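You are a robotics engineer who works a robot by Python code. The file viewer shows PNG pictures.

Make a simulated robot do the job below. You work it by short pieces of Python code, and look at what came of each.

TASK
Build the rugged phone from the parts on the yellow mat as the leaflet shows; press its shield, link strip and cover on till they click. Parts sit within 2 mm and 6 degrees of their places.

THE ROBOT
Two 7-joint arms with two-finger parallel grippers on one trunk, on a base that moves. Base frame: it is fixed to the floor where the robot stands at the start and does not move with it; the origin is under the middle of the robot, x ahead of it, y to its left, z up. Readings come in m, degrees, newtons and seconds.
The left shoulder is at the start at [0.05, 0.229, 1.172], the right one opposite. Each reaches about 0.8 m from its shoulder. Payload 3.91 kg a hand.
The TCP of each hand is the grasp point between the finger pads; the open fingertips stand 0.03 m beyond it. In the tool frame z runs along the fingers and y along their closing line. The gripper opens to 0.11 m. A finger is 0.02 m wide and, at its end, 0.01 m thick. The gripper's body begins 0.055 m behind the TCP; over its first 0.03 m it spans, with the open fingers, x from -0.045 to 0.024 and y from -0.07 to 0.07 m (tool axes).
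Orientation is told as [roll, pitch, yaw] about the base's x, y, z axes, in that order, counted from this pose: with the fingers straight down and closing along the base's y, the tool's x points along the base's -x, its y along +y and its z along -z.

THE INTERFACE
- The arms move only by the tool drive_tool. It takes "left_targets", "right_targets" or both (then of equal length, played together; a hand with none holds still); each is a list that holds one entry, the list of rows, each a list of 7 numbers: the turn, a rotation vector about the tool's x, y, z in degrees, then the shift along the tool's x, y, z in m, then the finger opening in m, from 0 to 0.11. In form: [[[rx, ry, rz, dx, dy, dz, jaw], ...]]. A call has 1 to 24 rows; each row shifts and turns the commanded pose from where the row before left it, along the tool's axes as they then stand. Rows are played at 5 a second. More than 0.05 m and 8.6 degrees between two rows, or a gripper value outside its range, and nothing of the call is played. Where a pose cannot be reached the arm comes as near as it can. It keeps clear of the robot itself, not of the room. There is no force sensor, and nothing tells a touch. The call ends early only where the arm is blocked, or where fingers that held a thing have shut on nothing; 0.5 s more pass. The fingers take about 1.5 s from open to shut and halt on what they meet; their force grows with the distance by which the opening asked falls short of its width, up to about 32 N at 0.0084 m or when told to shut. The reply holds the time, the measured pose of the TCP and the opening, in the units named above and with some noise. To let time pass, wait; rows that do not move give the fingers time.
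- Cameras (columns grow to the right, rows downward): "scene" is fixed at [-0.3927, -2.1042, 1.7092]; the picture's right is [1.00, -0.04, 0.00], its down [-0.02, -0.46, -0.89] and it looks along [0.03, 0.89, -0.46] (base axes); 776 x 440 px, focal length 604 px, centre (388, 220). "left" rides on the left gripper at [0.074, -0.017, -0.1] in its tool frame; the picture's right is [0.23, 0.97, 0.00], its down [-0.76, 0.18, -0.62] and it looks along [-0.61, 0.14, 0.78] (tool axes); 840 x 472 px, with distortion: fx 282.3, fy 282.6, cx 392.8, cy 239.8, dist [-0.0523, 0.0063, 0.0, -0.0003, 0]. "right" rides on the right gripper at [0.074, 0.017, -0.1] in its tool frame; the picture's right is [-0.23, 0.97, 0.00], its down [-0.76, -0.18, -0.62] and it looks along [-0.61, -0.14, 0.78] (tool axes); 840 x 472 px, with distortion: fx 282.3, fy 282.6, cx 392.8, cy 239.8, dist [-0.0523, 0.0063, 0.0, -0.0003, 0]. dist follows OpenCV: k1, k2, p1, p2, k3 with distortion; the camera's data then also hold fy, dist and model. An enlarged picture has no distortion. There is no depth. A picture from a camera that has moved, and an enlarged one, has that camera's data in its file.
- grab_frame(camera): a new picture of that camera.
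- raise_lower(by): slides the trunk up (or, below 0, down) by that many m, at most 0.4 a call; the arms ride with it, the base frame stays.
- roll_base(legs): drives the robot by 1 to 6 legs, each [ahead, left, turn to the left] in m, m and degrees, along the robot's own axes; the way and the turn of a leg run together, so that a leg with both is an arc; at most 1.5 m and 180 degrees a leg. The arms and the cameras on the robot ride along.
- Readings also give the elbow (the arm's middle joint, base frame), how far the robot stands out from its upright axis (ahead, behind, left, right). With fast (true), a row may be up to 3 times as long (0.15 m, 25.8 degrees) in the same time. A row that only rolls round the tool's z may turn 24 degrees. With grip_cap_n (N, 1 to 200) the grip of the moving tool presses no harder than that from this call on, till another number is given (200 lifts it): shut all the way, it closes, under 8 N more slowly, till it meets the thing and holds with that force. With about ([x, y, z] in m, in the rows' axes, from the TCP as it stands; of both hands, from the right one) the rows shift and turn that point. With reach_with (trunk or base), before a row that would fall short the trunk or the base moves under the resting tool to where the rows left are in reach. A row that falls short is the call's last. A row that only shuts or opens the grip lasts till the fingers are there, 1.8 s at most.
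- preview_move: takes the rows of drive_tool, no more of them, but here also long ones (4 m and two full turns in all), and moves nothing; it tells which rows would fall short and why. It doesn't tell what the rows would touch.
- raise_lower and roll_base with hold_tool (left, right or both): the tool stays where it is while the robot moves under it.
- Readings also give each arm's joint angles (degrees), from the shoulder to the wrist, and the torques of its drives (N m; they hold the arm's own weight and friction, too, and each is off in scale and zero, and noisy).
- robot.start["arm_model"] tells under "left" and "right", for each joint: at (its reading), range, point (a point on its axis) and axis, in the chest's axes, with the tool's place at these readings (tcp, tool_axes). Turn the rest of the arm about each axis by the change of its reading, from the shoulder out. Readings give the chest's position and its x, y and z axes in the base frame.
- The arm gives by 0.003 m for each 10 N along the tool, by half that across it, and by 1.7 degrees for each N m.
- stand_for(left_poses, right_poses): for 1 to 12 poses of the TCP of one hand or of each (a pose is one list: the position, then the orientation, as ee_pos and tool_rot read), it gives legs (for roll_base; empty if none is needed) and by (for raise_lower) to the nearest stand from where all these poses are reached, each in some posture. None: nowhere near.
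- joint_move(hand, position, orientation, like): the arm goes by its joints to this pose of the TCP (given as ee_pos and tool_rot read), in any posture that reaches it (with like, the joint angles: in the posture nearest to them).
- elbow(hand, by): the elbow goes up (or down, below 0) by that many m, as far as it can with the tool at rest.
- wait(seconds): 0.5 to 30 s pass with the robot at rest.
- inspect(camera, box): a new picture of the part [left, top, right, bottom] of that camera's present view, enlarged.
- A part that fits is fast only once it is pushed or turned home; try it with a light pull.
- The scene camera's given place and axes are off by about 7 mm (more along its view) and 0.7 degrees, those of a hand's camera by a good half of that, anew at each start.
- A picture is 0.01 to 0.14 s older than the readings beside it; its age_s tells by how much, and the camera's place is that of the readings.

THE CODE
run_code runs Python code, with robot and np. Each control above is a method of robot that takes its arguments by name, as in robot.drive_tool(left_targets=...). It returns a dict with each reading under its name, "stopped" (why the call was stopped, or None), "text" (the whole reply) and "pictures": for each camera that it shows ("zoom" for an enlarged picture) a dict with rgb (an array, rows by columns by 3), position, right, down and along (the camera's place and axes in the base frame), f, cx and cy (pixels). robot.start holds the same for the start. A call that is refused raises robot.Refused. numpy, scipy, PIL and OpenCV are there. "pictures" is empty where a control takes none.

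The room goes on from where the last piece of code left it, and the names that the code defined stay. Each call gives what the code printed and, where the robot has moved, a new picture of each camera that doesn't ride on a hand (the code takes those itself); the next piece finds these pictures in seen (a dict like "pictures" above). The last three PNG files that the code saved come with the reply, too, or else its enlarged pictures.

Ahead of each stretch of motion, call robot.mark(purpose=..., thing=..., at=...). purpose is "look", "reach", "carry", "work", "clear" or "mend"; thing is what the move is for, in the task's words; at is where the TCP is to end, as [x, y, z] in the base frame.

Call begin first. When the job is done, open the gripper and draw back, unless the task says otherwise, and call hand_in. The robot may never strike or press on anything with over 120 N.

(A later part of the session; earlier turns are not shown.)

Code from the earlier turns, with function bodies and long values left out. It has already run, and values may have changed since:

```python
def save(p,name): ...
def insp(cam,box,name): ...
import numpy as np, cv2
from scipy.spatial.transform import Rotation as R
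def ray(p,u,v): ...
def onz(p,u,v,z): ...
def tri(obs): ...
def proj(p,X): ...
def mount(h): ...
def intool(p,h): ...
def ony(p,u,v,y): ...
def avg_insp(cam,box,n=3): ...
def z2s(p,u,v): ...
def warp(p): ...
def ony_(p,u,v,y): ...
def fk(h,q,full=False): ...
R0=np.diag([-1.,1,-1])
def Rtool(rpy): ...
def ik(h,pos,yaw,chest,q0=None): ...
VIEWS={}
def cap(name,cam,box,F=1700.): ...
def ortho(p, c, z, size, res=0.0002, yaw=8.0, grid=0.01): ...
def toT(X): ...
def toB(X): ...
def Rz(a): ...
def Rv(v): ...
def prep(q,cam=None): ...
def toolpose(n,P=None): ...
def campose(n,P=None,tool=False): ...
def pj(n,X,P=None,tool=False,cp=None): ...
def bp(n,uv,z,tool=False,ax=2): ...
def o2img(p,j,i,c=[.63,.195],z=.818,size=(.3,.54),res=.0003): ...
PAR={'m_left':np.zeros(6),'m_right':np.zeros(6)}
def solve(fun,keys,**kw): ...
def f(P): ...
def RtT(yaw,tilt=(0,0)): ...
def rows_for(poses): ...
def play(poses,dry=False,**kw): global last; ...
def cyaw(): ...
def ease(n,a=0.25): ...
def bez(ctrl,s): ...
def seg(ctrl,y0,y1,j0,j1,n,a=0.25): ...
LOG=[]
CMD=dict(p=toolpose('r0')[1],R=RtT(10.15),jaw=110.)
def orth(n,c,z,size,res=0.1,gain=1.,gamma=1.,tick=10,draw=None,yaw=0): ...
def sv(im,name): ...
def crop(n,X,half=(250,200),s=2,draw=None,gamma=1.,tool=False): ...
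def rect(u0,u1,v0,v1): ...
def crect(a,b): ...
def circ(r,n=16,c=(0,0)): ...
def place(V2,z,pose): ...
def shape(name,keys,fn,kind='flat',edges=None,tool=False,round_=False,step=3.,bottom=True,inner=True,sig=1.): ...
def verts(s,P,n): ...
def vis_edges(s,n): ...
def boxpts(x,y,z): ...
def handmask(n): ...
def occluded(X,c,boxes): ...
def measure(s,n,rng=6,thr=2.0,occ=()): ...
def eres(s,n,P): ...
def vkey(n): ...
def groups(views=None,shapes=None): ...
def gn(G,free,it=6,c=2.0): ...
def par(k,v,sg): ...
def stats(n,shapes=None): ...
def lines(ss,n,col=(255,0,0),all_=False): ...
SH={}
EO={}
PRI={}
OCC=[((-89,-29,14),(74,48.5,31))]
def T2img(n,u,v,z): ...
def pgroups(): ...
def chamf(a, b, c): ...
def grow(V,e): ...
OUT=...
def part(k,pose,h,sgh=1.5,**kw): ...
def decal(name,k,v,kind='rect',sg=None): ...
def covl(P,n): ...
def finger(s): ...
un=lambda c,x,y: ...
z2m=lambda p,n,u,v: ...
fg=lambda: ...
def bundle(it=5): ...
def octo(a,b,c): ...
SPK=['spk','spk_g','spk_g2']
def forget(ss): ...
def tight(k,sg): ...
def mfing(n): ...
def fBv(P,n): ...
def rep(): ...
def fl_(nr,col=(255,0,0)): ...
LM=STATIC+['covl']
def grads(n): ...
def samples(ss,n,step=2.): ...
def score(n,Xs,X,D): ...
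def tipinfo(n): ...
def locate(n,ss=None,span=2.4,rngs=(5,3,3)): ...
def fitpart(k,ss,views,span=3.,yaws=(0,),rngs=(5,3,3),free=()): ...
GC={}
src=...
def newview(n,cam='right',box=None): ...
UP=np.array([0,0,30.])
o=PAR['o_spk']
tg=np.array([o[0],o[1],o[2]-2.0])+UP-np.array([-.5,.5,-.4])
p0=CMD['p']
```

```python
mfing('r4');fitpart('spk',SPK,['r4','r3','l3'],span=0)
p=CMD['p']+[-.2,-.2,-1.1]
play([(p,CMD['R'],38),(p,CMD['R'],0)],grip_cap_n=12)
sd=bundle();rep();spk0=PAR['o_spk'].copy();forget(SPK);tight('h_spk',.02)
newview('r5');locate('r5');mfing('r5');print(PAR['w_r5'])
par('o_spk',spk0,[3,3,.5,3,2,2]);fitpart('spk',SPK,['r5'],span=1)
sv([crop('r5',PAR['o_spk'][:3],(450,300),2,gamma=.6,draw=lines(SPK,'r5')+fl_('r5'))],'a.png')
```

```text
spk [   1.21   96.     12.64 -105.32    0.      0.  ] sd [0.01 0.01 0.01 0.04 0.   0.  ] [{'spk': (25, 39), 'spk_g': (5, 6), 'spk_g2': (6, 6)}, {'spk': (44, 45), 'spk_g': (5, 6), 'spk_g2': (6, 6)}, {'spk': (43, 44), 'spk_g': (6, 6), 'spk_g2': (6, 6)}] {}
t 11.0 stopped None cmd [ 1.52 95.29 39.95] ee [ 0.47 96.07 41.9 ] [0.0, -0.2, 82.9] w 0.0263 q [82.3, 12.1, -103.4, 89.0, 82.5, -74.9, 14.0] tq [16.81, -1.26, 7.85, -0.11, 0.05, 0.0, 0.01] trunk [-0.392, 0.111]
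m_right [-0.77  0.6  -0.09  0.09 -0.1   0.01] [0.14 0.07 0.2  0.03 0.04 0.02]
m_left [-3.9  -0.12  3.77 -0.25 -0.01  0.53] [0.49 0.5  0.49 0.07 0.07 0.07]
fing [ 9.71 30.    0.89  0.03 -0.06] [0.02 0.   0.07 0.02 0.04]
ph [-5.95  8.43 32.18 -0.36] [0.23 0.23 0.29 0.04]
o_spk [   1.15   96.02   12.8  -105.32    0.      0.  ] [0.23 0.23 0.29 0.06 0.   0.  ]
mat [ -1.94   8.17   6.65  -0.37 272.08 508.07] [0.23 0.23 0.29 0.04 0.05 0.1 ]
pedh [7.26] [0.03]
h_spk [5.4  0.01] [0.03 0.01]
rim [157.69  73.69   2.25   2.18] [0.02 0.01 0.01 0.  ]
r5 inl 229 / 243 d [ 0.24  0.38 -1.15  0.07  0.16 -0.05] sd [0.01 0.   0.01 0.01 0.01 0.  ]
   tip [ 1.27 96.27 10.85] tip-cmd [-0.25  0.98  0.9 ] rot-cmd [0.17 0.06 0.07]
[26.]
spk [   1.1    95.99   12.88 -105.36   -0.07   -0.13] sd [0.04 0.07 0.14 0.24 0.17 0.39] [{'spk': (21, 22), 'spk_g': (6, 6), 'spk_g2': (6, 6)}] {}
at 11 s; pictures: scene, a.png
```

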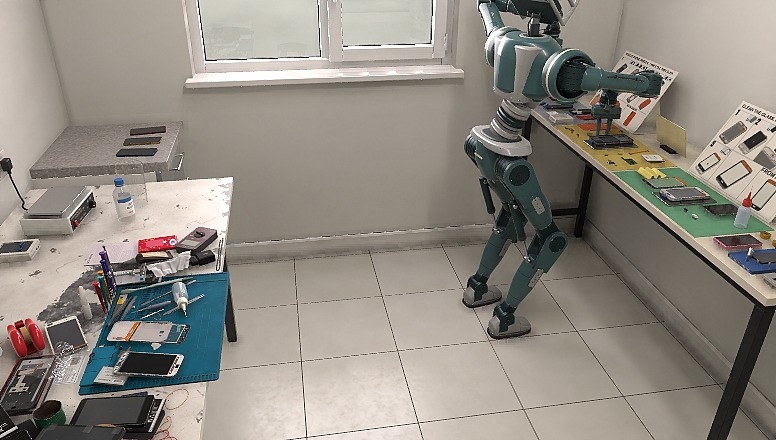

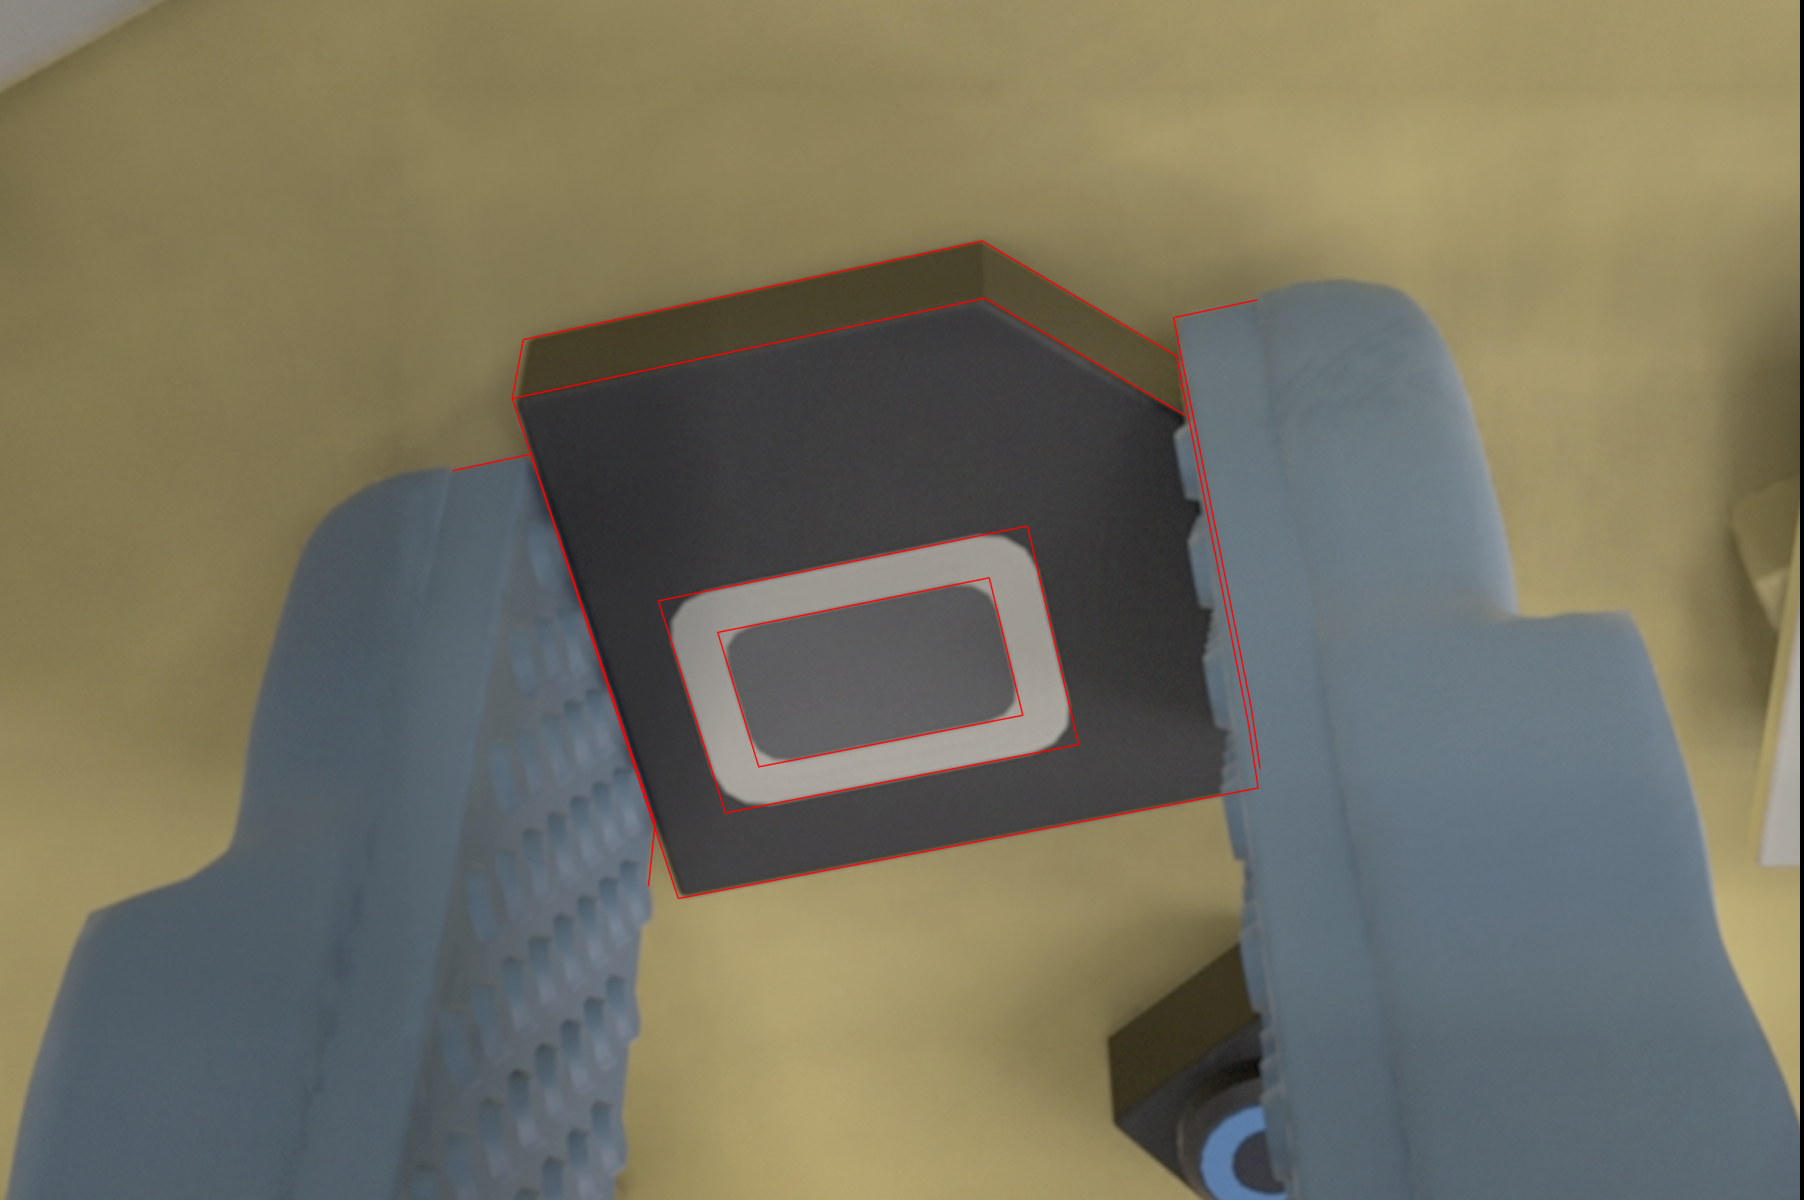

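```python
open('hand.py','w').write('''
def pR(o): return Rv([o[4],o[5],0])@Rz(o[3])
def Rp(Rm,t):
    z=Rm[:,2];ax=np.cross([0,0,1],z);s=np.linalg.norm(ax);tl=ax/max(s,1e-12)*np.degrees(np.arctan2(s,z[2]));Y=Rv(tl).T@Rm
    return np.r_[t,np.degrees(np.arctan2(Y[1,0],Y[0,0])),tl[:2]]
def inhand(k,n,store=True):
    Rt,t=toolpose(n);o=PAR['o_'+k];h=(Rt.T@pR(o),Rt.T@(o[:3]-t))
    if store: IH[k]=h
    print('   in hand',Rp(R0@h[0],h[1]-[0,0,30]));return h
def pred(k,n,sg=(1,1,.15,1,1,1)):
    Rt,t=toolpose(n);par('o_'+k,Rp(Rt@IH[k][0],t+Rt@IH[k][1]),sg)
def seat(k,z):
    return np.r_[place(PAR['pk_'+k][None,:2],z,PAR['ph'])[0],PAR['ph'][3],0,0]
def tool_for(k,o):
    Rt=pR(o)@IH[k][0].T;y=np.degrees(np.arctan2(-Rt[1,0],-Rt[0,0]));y=y+360 if y<-120 else y
    return o[:3]-RtT(y)@IH[k][1],y
def aim(k,o,level=False,at=0.):
    # new command so that the point 'at' below the top centre gets where it is in pose o
    m=PAR['o_'+k];dR=pR(o)@pR(m).T if level else Rz((o[3]-m[3]+180)%360-180)
    a=m[:3]+pR(m)@[0,0,-at];b=o[:3]+pR(o)@[0,0,-at]
    return b+dR@(CMD['p']-a),dR@CMD['R']
def off(k,o=None):
    o=seat(k,0) if o is None else o;m=PAR['o_'+k];h=PAR['h_'+k][0];b=m[:3]+pR(m)@[0,0,-h]
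    print('   bottom centre - seat',b-o[:3],'top',m[:3]-o[:3],'yaw',round((m[3]-o[3]+180)%360-180,2),'tilt',m[4:])
def show(n,k,ss,half=(450,300),s=2,gamma=.6,extra=(),name='a.png'):
    sv([crop(n,PAR['o_'+k][:3],half,s,gamma=gamma,draw=lines(ss,n)+lines(extra,n,(0,255,0)))],name)
''')
IH={};exec(open('hand.py').read())
PAR['o_spk'][2]=spk0[2]+.03;PAR['o_spk'][4:]=0
inhand('spk','r5')
tg,y=tool_for('spk',seat('spk',5.6+2.3));print(tg,y)
tg=tg-[-.4,.6,.3]
robot.mark(purpose='carry',thing='speaker',at=list(toB(tg-[0,0,3.3])))
p0=CMD['p'];ps=seg([p0,p0+[0,0,62],tg+[0,0,32],tg],cyaw(),y,0,0,16,a=.2)
play(ps)
newview('r6');print(locate('r6'));pred('spk','r6');fitpart('spk',SPK,['r6'],span=1);inhand('spk','r6',False);off('spk')
show('r6','spk',SPK,extra=['pk_spk','pk_blue'])
```

```text
in hand [  0.31   0.09  -1.98 179.76  -0.1    0.15]
[-68.39 -11.06  68.1 ] 179.8707467572666
t 15.2 stopped None cmd [-67.99 -11.66  67.8 ] ee [-68.37 -11.5   67.6 ] [-0.1, -0.1, -172.0] w 0.0263 q [89.4, 31.6, -109.4, 120.2, 79.2, -73.2, -79.5] tq [14.24, -0.56, 7.25, 0.21, 0.08, -0.07, 0.04] trunk [-0.392, 0.111]
r6 inl 284 / 325 d [ 0.06  0.26  0.49 -0.02  0.01 -0.04] sd [0.01 0.01 0.01 0.01 0.01 0.  ]
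   tip [-68.72 -11.42  38.07] tip-cmd [-0.74  0.24  0.27] rot-cmd [0.01 0.05 0.05]
{'pk_spk': (8, 29), 'pk_blue': (8, 11), 'pk_motor': (11, 13), 'pk_green': (5, 5), 'pk_bat': (128, 128), 'mat': (25, 25), 'pS': (5, 5), 'pA': (14, 16), 'pB': (19, 20), 'pC': (7, 10), 'pD': (1, 1), 'rimI': (22, 31), 'rimO': (31, 31)}
spk [-68.42 -11.54  40.08  -0.89  -0.38   0.02] sd [0.06 0.02 0.11 0.25 0.43 0.28] [{'spk': (6, 22), 'spk_g': (6, 6), 'spk_g2': (6, 6)}] {}
   in hand [  0.31   0.12  -2.02 179.18   0.39   0.03]
   bottom centre - seat [-0.34 -0.42  2.51] top [-0.34 -0.38  7.9 ] yaw -0.53 tilt [-0.38  0.02]
at 15 s; pictures: scene, a.png
```

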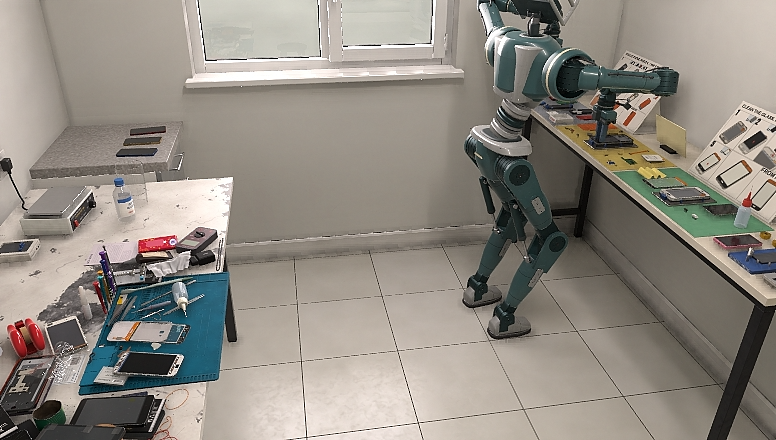

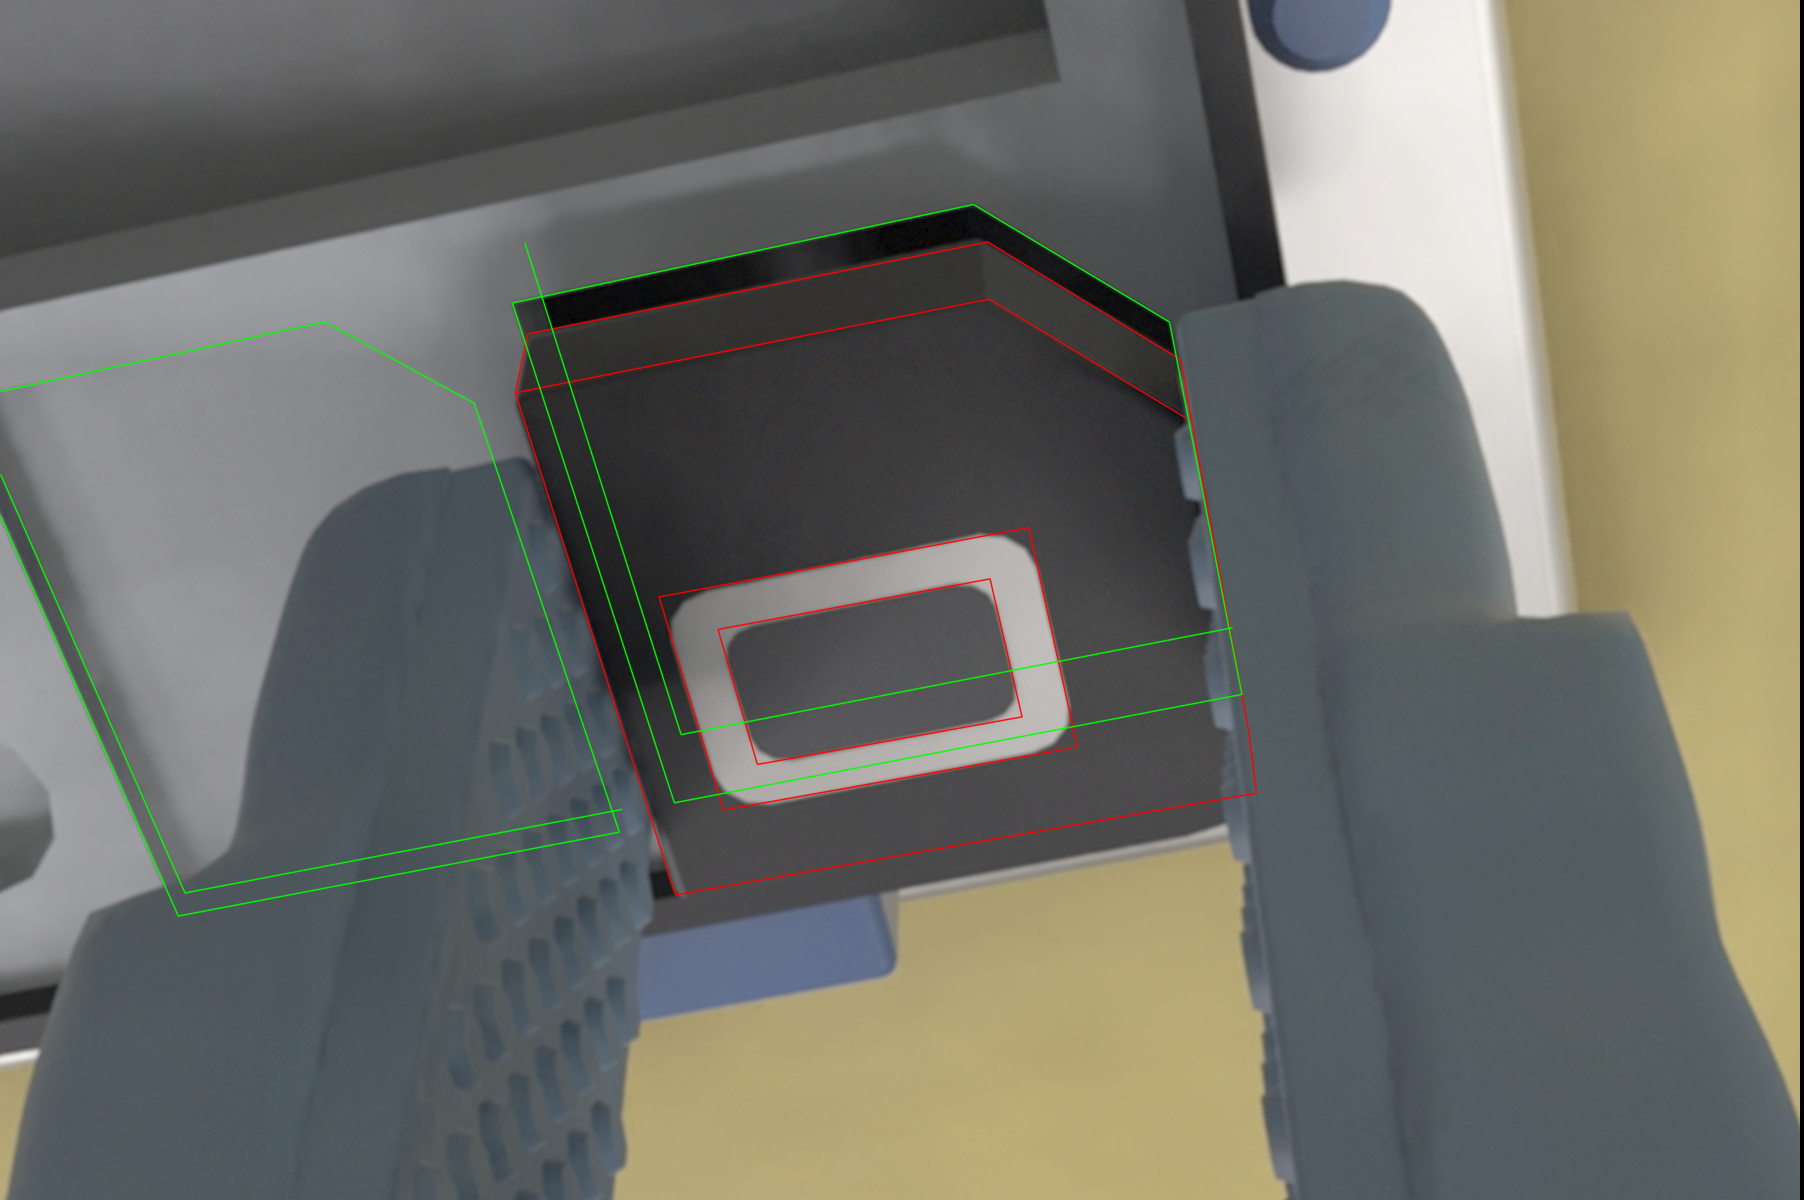

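```python
def heldloc(k,n,ss):
    pred(k,n);VIEWS[n]['occ']=[pj(n,verts(s,PAR,n)) for s in ss];st=locate(n,span=0,rngs=(3,3));pred(k,n);off(k) if 'pk_'+k in PAR else None;return st
def slip(k,n1,n2,V2=None,z=0,shrink=.7):
    ims=[]
    V2=grow(OUT[k],-shrink) if V2 is None else V2;res=.08;lo=V2.min(0)-1;hi=V2.max(0)+1
    ii,jj=np.mgrid[lo[0]:hi[0]:res,lo[1]:hi[1]:res];X=np.stack([ii,jj,ii*0+z],-1)@IH[k][0].T+IH[k][1]
    m=np.zeros(ii.shape,np.uint8);cv2.fillPoly(m,[np.int32(((V2-lo)/res)[:,::-1])],1)
    for n in(n1,n2):
        uv=pj(n,X,tool=True).astype(np.float32);g=np.log(cv2.remap(VIEWS[n]['rgb'],uv[...,0],uv[...,1],cv2.INTER_LINEAR).astype(np.float32).mean(2)+10)
        ims.append(cv2.GaussianBlur(g,(0,0),1.5)-cv2.GaussianBlur(g,(0,0),5))
        if 'mask' not in VIEWS[n]:VIEWS[n]['mask']=handmask(n)
        m&=1-cv2.remap(VIEWS[n]['mask'],uv[...,0],uv[...,1],cv2.INTER_NEAREST)
    try: cc,W=cv2.findTransformECC(ims[0],ims[1],np.eye(2,3,dtype=np.float32),cv2.MOTION_EUCLIDEAN,(3,100,1e-6),m,1)
    except Exception as ex: print('ecc fail');return
    c=(-lo/res)[::-1];d=(W@np.r_[c,1]-c)[::-1]*res;print('   slip (part axes)',d,'rot',round(-np.degrees(np.arctan2(W[1,0],W[0,0])),2),'cc',round(cc,2));return d
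forget(SPK);slip('spk','r5','r6');heldloc('spk','r6',SPK)
sd=bundle();rep();heldloc('spk','r6',SPK)
Rt,t=toolpose('r6');dz=PAR['ph'][2]+2.6-(t[2]-30)
o=seat('spk',0);o[2]=PAR['o_spk'][2]+dz;p,Rm=aim('spk',o,at=5.6);print(p-CMD['p'],dz)
play([(p-[0,0,dz*.75],Rm,0),(p-[0,0,dz*.45],Rm,0),(p-[0,0,dz*.2],Rm,0),(p,Rm,0)])
newview('r7');locate('r7');slip('spk','r6','r7');heldloc('spk','r7',SPK)
show('r7','spk',[],extra=[],name='b.png',gamma=.5)
show('r7','spk',SPK,extra=['pk_spk'])
```

```text
slip (part axes) [0.02 0.  ] rot 0.0 cc 0.99
r6 inl 283 / 300 d [ 0.06  0.26  0.49 -0.02  0.01 -0.04] sd [0.01 0.01 0.01 0.01 0.01 0.  ]
   tip [-68.72 -11.42  38.07] tip-cmd [-0.74  0.24  0.27] rot-cmd [0.01 0.05 0.05]
   bottom centre - seat [-0.32 -0.34  2.47] top [-0.33 -0.36  7.87] yaw 0.05 tilt [ 0.11 -0.1 ]
m_right [-0.83  0.48  0.    0.06 -0.1  -0.01] [0.12 0.07 0.18 0.02 0.03 0.02]
m_left [-3.84 -0.33  3.77 -0.26 -0.01  0.51] [0.47 0.48 0.47 0.07 0.07 0.07]
fing [ 9.7  30.    0.85  0.03 -0.06] [0.02 0.   0.05 0.02 0.03]
ph [-5.92  8.43 32.2  -0.34] [0.2  0.2  0.26 0.04]
o_spk [-68.41 -11.51  40.04  -0.31   0.11  -0.1 ] None
mat [ -1.9    8.16   6.67  -0.35 272.04 507.94] [0.2  0.21 0.26 0.04 0.05 0.08]
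pedh [7.28] [0.03]
h_spk [5.4  0.01] None
rim [157.67  73.64   2.27   2.17] [0.02 0.01 0.01 0.  ]
r6 inl 293 / 300 d [ 0.16  0.17  0.59  0.02  0.01 -0.04] sd [0.01 0.01 0.01 0.01 0.01 0.  ]
   tip [-68.62 -11.49  38.17] tip-cmd [-0.63  0.18  0.37] rot-cmd [0.05 0.05 0.06]
   bottom centre - seat [-0.26 -0.37  2.55] top [-0.27 -0.39  7.95] yaw 0.04 tilt [ 0.15 -0.1 ]
[ 0.26  0.37 -3.37] -3.36955991214041
t 16.3 stopped None cmd [-67.72 -11.29  64.43] ee [-67.01 -10.48  66.  ] [-0.1, -0.1, -171.9] w 0.0263 q [89.0, 31.4, -109.6, 119.7, 78.9, -73.0, -79.7] tq [13.73, -0.14, 6.54, 0.05, -0.05, -0.08, 0.02] trunk [-0.392, 0.111]
r7 inl 279 / 313 d [-0.53  0.7  -0.53 -0.04  0.08  0.03] sd [0.01 0.01 0.01 0.01 0.01 0.  ]
   tip [-67.6  -10.74  35.51] tip-cmd [0.12 0.55 1.08] rot-cmd [0.06 0.04 0.12]
   slip (part axes) [0. 0.] rot 0.0 cc 1.0
r7 inl 271 / 282 d [-0.53  0.7  -0.53 -0.04  0.08  0.03] sd [0.01 0.01 0.01 0.01 0.01 0.  ]
   tip [-67.6  -10.74  35.51] tip-cmd [0.12 0.55 1.08] rot-cmd [0.06 0.04 0.12]
   bottom centre - seat [ 0.75  0.37 -0.11] top [0.74 0.36 5.28] yaw 0.06 tilt [ 0.16 -0.11]
at 16 s; pictures: scene, b.png, a.png
```

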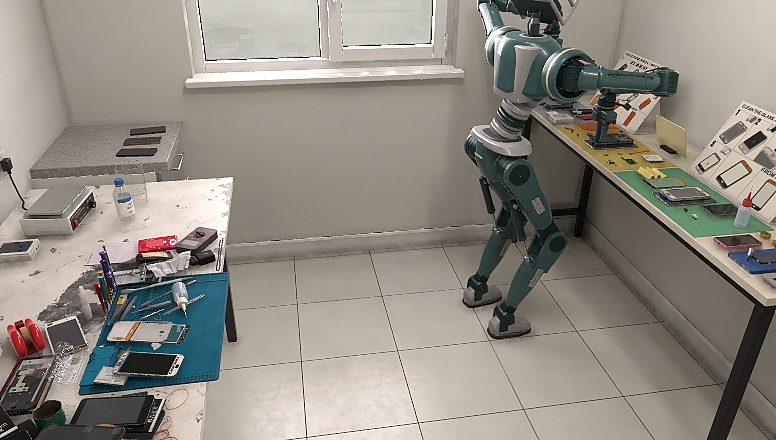

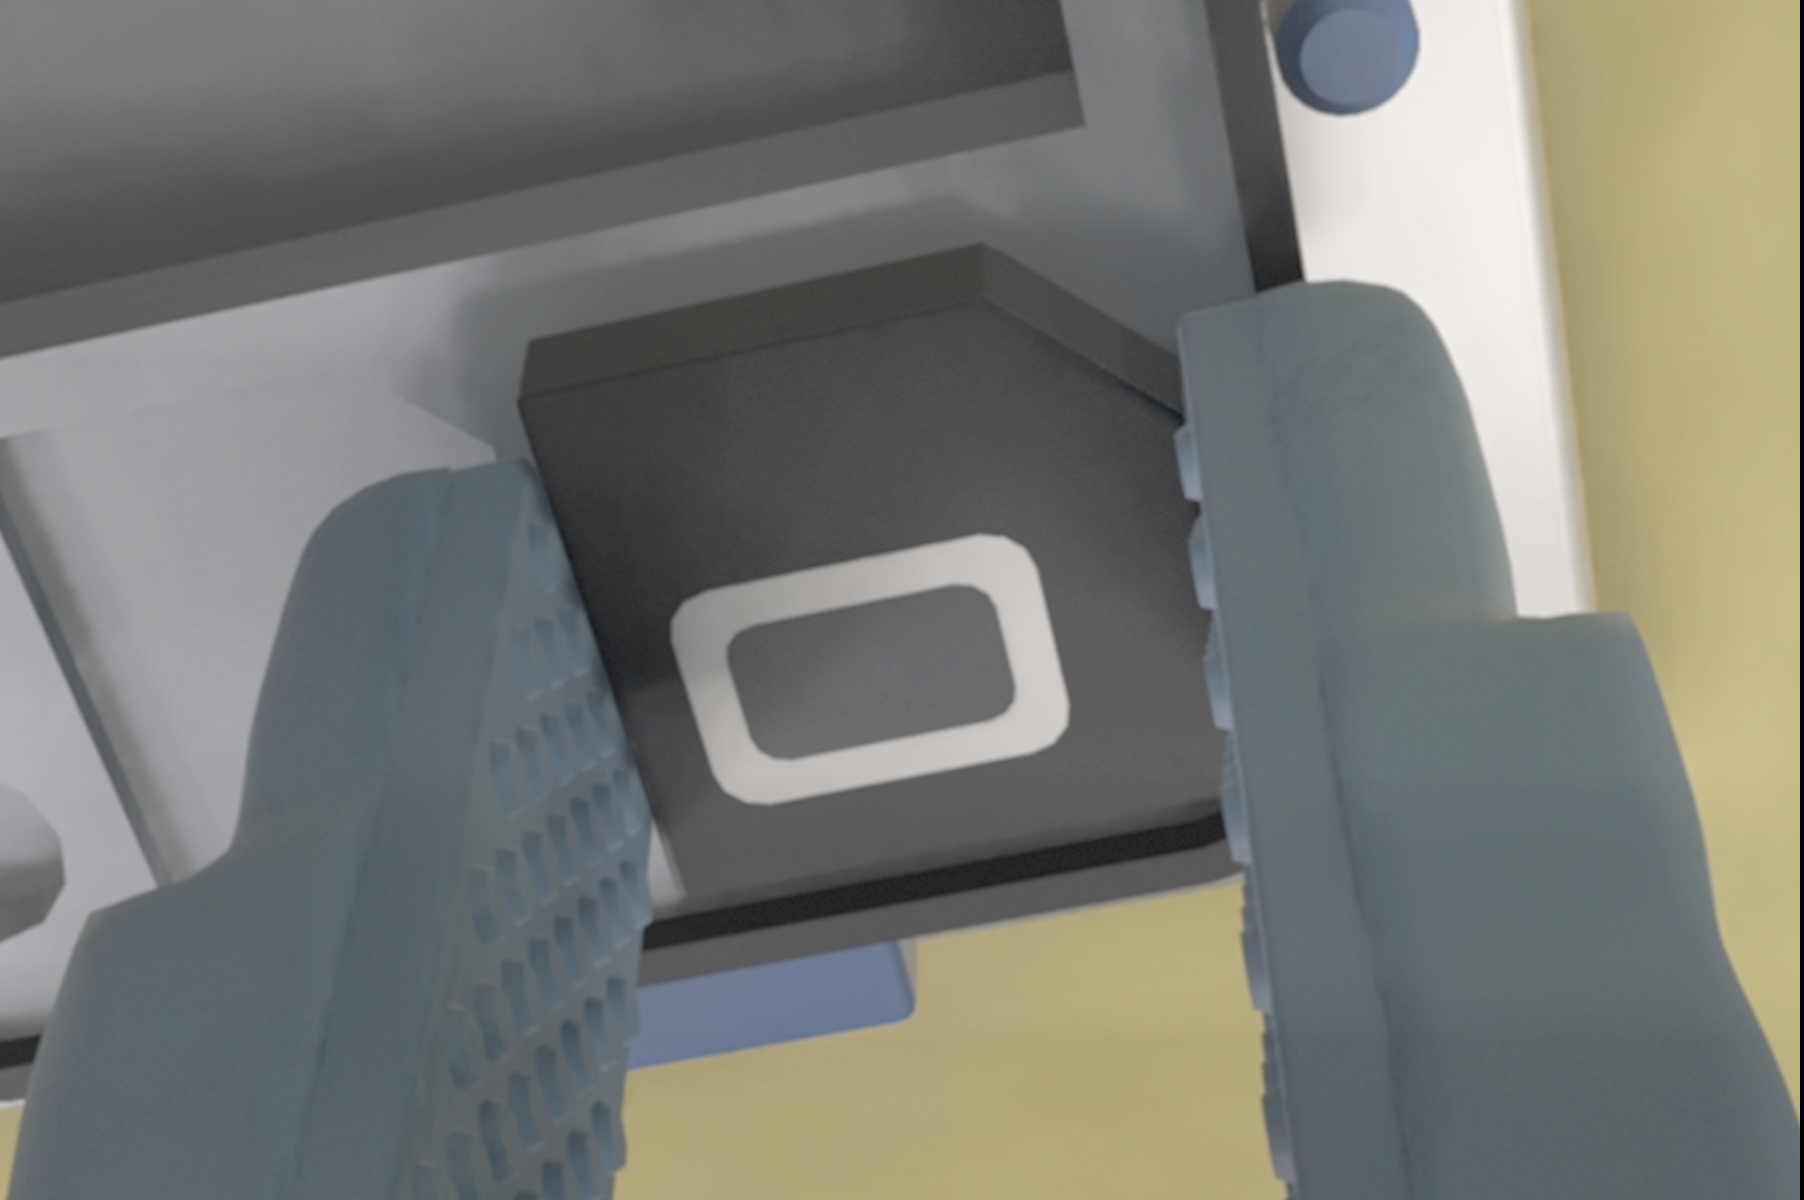

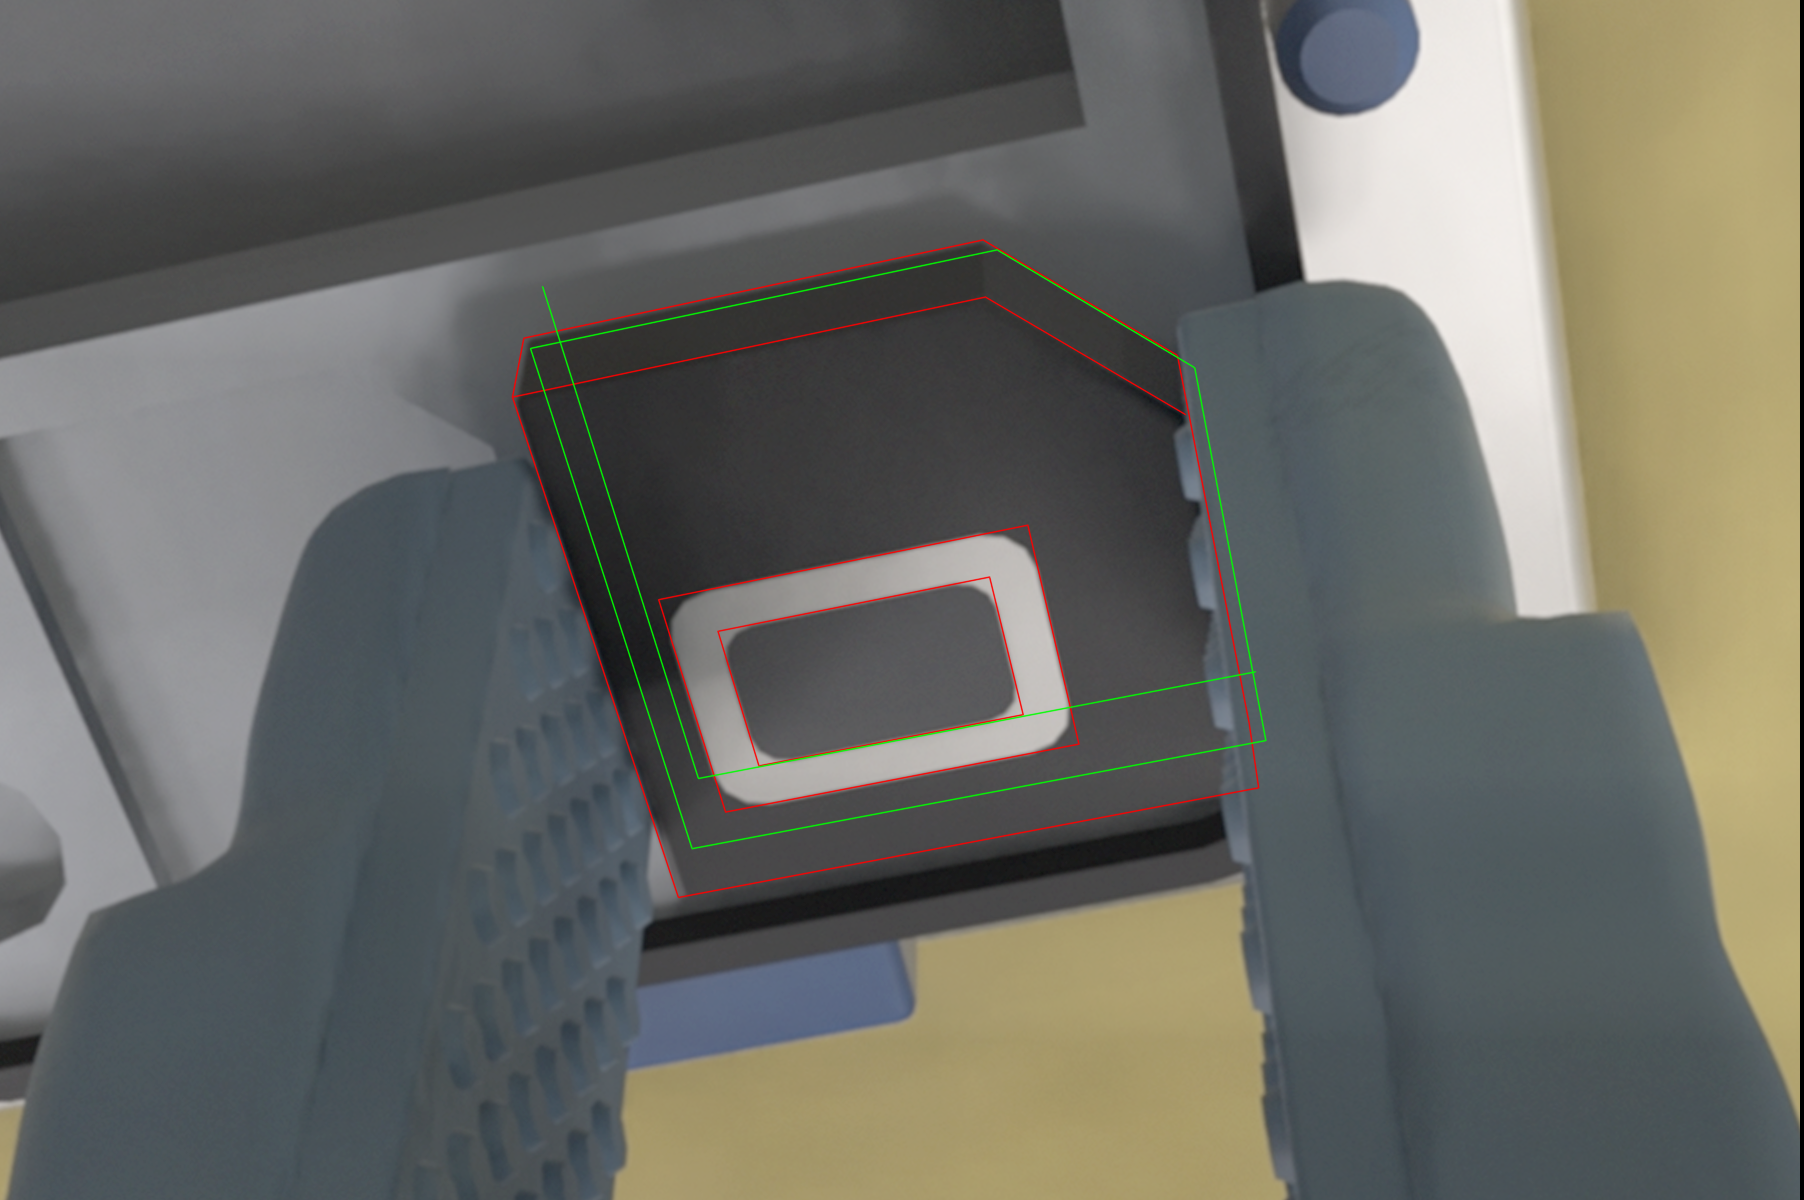

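```python
def nudge(d,n=3,jaw=None,dyaw=0.,**kw):
    p0=CMD['p'].copy();R_=CMD['R'];j=CMD['jaw'] if jaw is None else jaw
    return play([(p0+np.array(d)*(i+1)/n,Rz(dyaw*(i+1)/n)@R_,j) for i in range(n)],**kw)
nudge([-.88,-.43,0],3)
newview('r8');locate('r8');slip('spk','r6','r8');heldloc('spk','r8',SPK)
show('r8','spk',[],extra=[],name='b.png',gamma=.5)
```

```text
t 17.3 stopped None cmd [-68.6  -11.72  64.43] ee [-68.04  -9.93  65.3 ] [0.0, 0.0, -172.0] w 0.0263 q [88.9, 31.3, -109.6, 119.8, 78.8, -73.1, -79.4] tq [13.75, -1.45, 6.41, 0.16, 0.16, 0.14, -0.03] trunk [-0.392, 0.111]
r8 inl 278 / 308 d [-0.38 -0.16 -0.12 -0.07  0.16  0.06] sd [0.01 0.01 0.01 0.01 0.01 0.  ]
   tip [-68.35 -10.85  34.85] tip-cmd [0.26 0.87 0.42] rot-cmd [-0.02  0.03  0.09]
   slip (part axes) [0. 0.] rot -0.0 cc 1.0
r8 inl 268 / 277 d [-0.38 -0.16 -0.12 -0.07  0.16  0.06] sd [0.01 0.01 0.01 0.01 0.01 0.  ]
   tip [-68.35 -10.85  34.86] tip-cmd [0.26 0.87 0.43] rot-cmd [-0.02  0.03  0.09]
   bottom centre - seat [ 0.01  0.26 -0.76] top [-0.    0.25  4.63] yaw 0.03 tilt [ 0.08 -0.12]
at 17 s; pictures: scene, b.png
```

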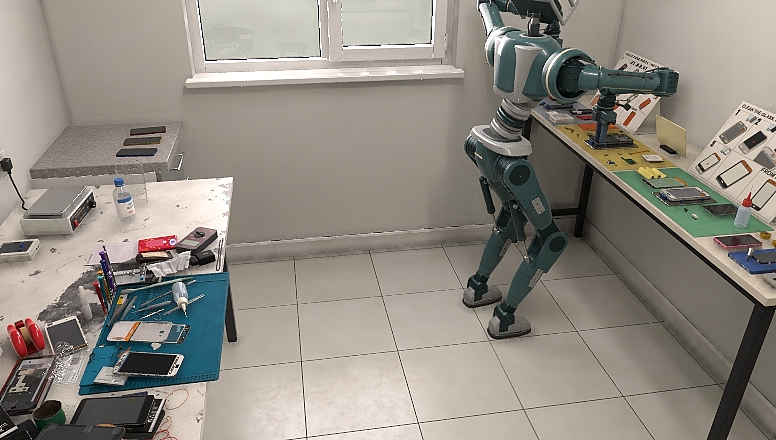

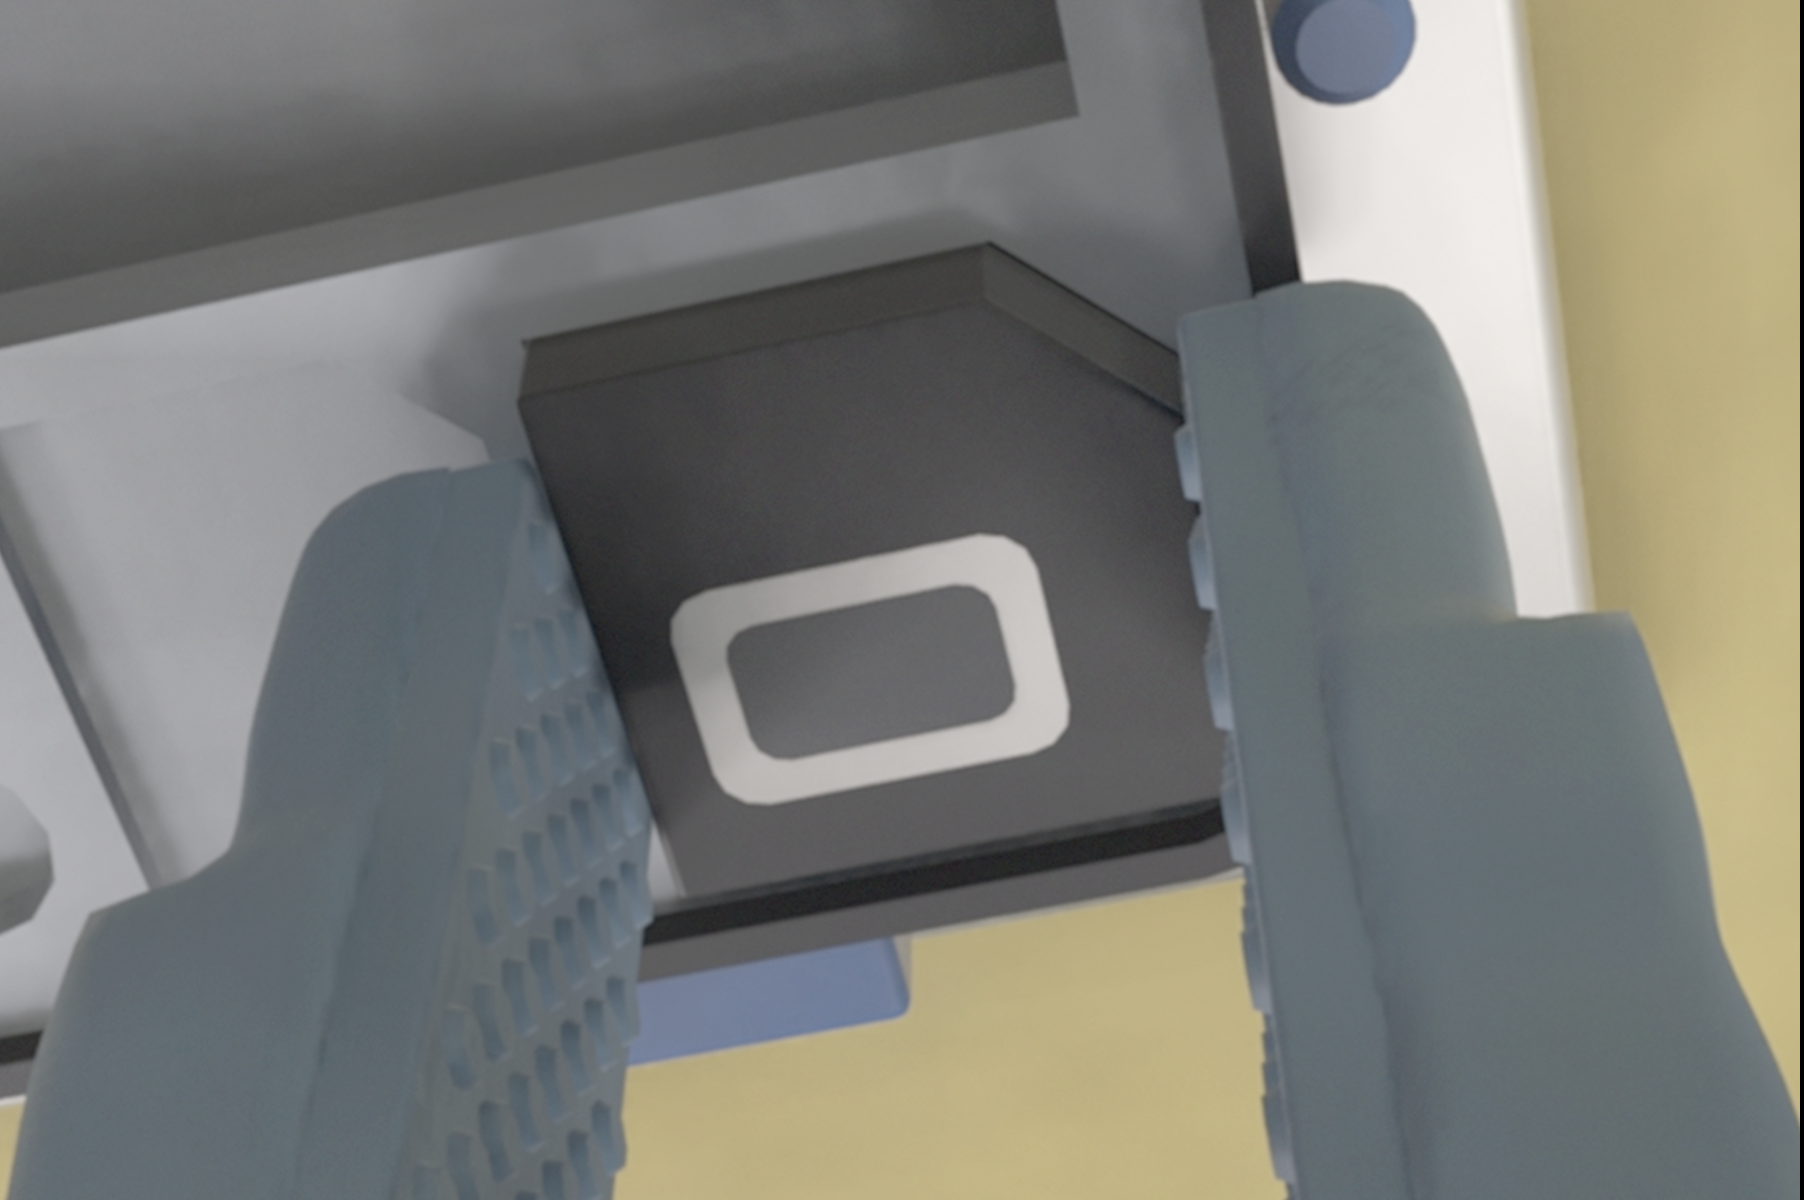

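```python
robot.mark(purpose='clear',thing='speaker',at=list(toB(CMD['p'])))
play([(CMD['p'],CMD['R'],32)])
newview('r9');locate('r9');newview('l9','left');locate('l9',span=0.5)
par('o_spk',seat('spk',-.4),[2,2,2,2,2,2]);fitpart('spk',SPK[1:],['r9','l9'],span=1);off('spk')
sv([crop('r9',PAR['o_spk'][:3],(330,300),1.5,gamma=.5,draw=lines(SPK[1:],'r9')),crop('l9',PAR['o_spk'][:3],(130,150),3,gamma=.5)],'a.png')
sv([crop('r3',[-101,164,17],(150,130),2,gamma=.7),crop('r3',[-101,114,17],(180,130),2,gamma=.7),crop('r1',[-101,164,17],(70,65),4,gamma=.7)],'b.png')
```

```text
t 17.8 stopped None cmd [-68.6  -11.72  64.43] ee [-68.24  -9.9   65.3 ] [0.0, 0.0, -171.9] w 0.0325 q [89.0, 31.3, -109.6, 119.8, 78.8, -73.1, -79.4] tq [13.99, -0.4, 7.08, 0.14, 0.0, 0.05, 0.0] trunk [-0.392, 0.111]
r9 inl 294 / 318 d [-0.36 -0.09 -0.09 -0.08  0.17  0.05] sd [0.01 0.01 0.01 0.01 0.01 0.  ]
   tip [-68.49 -10.79  34.89] tip-cmd [0.11 0.93 0.46] rot-cmd [-0.07  0.04  0.11]
l9 inl 460 / 538 d [-0.64  0.22 -0.24 -0.01  0.06  0.04] sd [0.06 0.04 0.08 0.01 0.01 0.01]
spk [-68.13 -11.05  31.84   0.06  -0.3    0.02] sd [0.02 0.03 0.03 0.4  0.38 0.27] [{'spk_g': (6, 6), 'spk_g2': (6, 6)}, {'spk_g': (3, 6), 'spk_g2': (3, 6)}] {}
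   bottom centre - seat [-0.09  0.11 -5.76] top [-0.09  0.14 -0.37] yaw 0.4 tilt [-0.3   0.02]
at 18 s; pictures: scene, a.png, b.png
```

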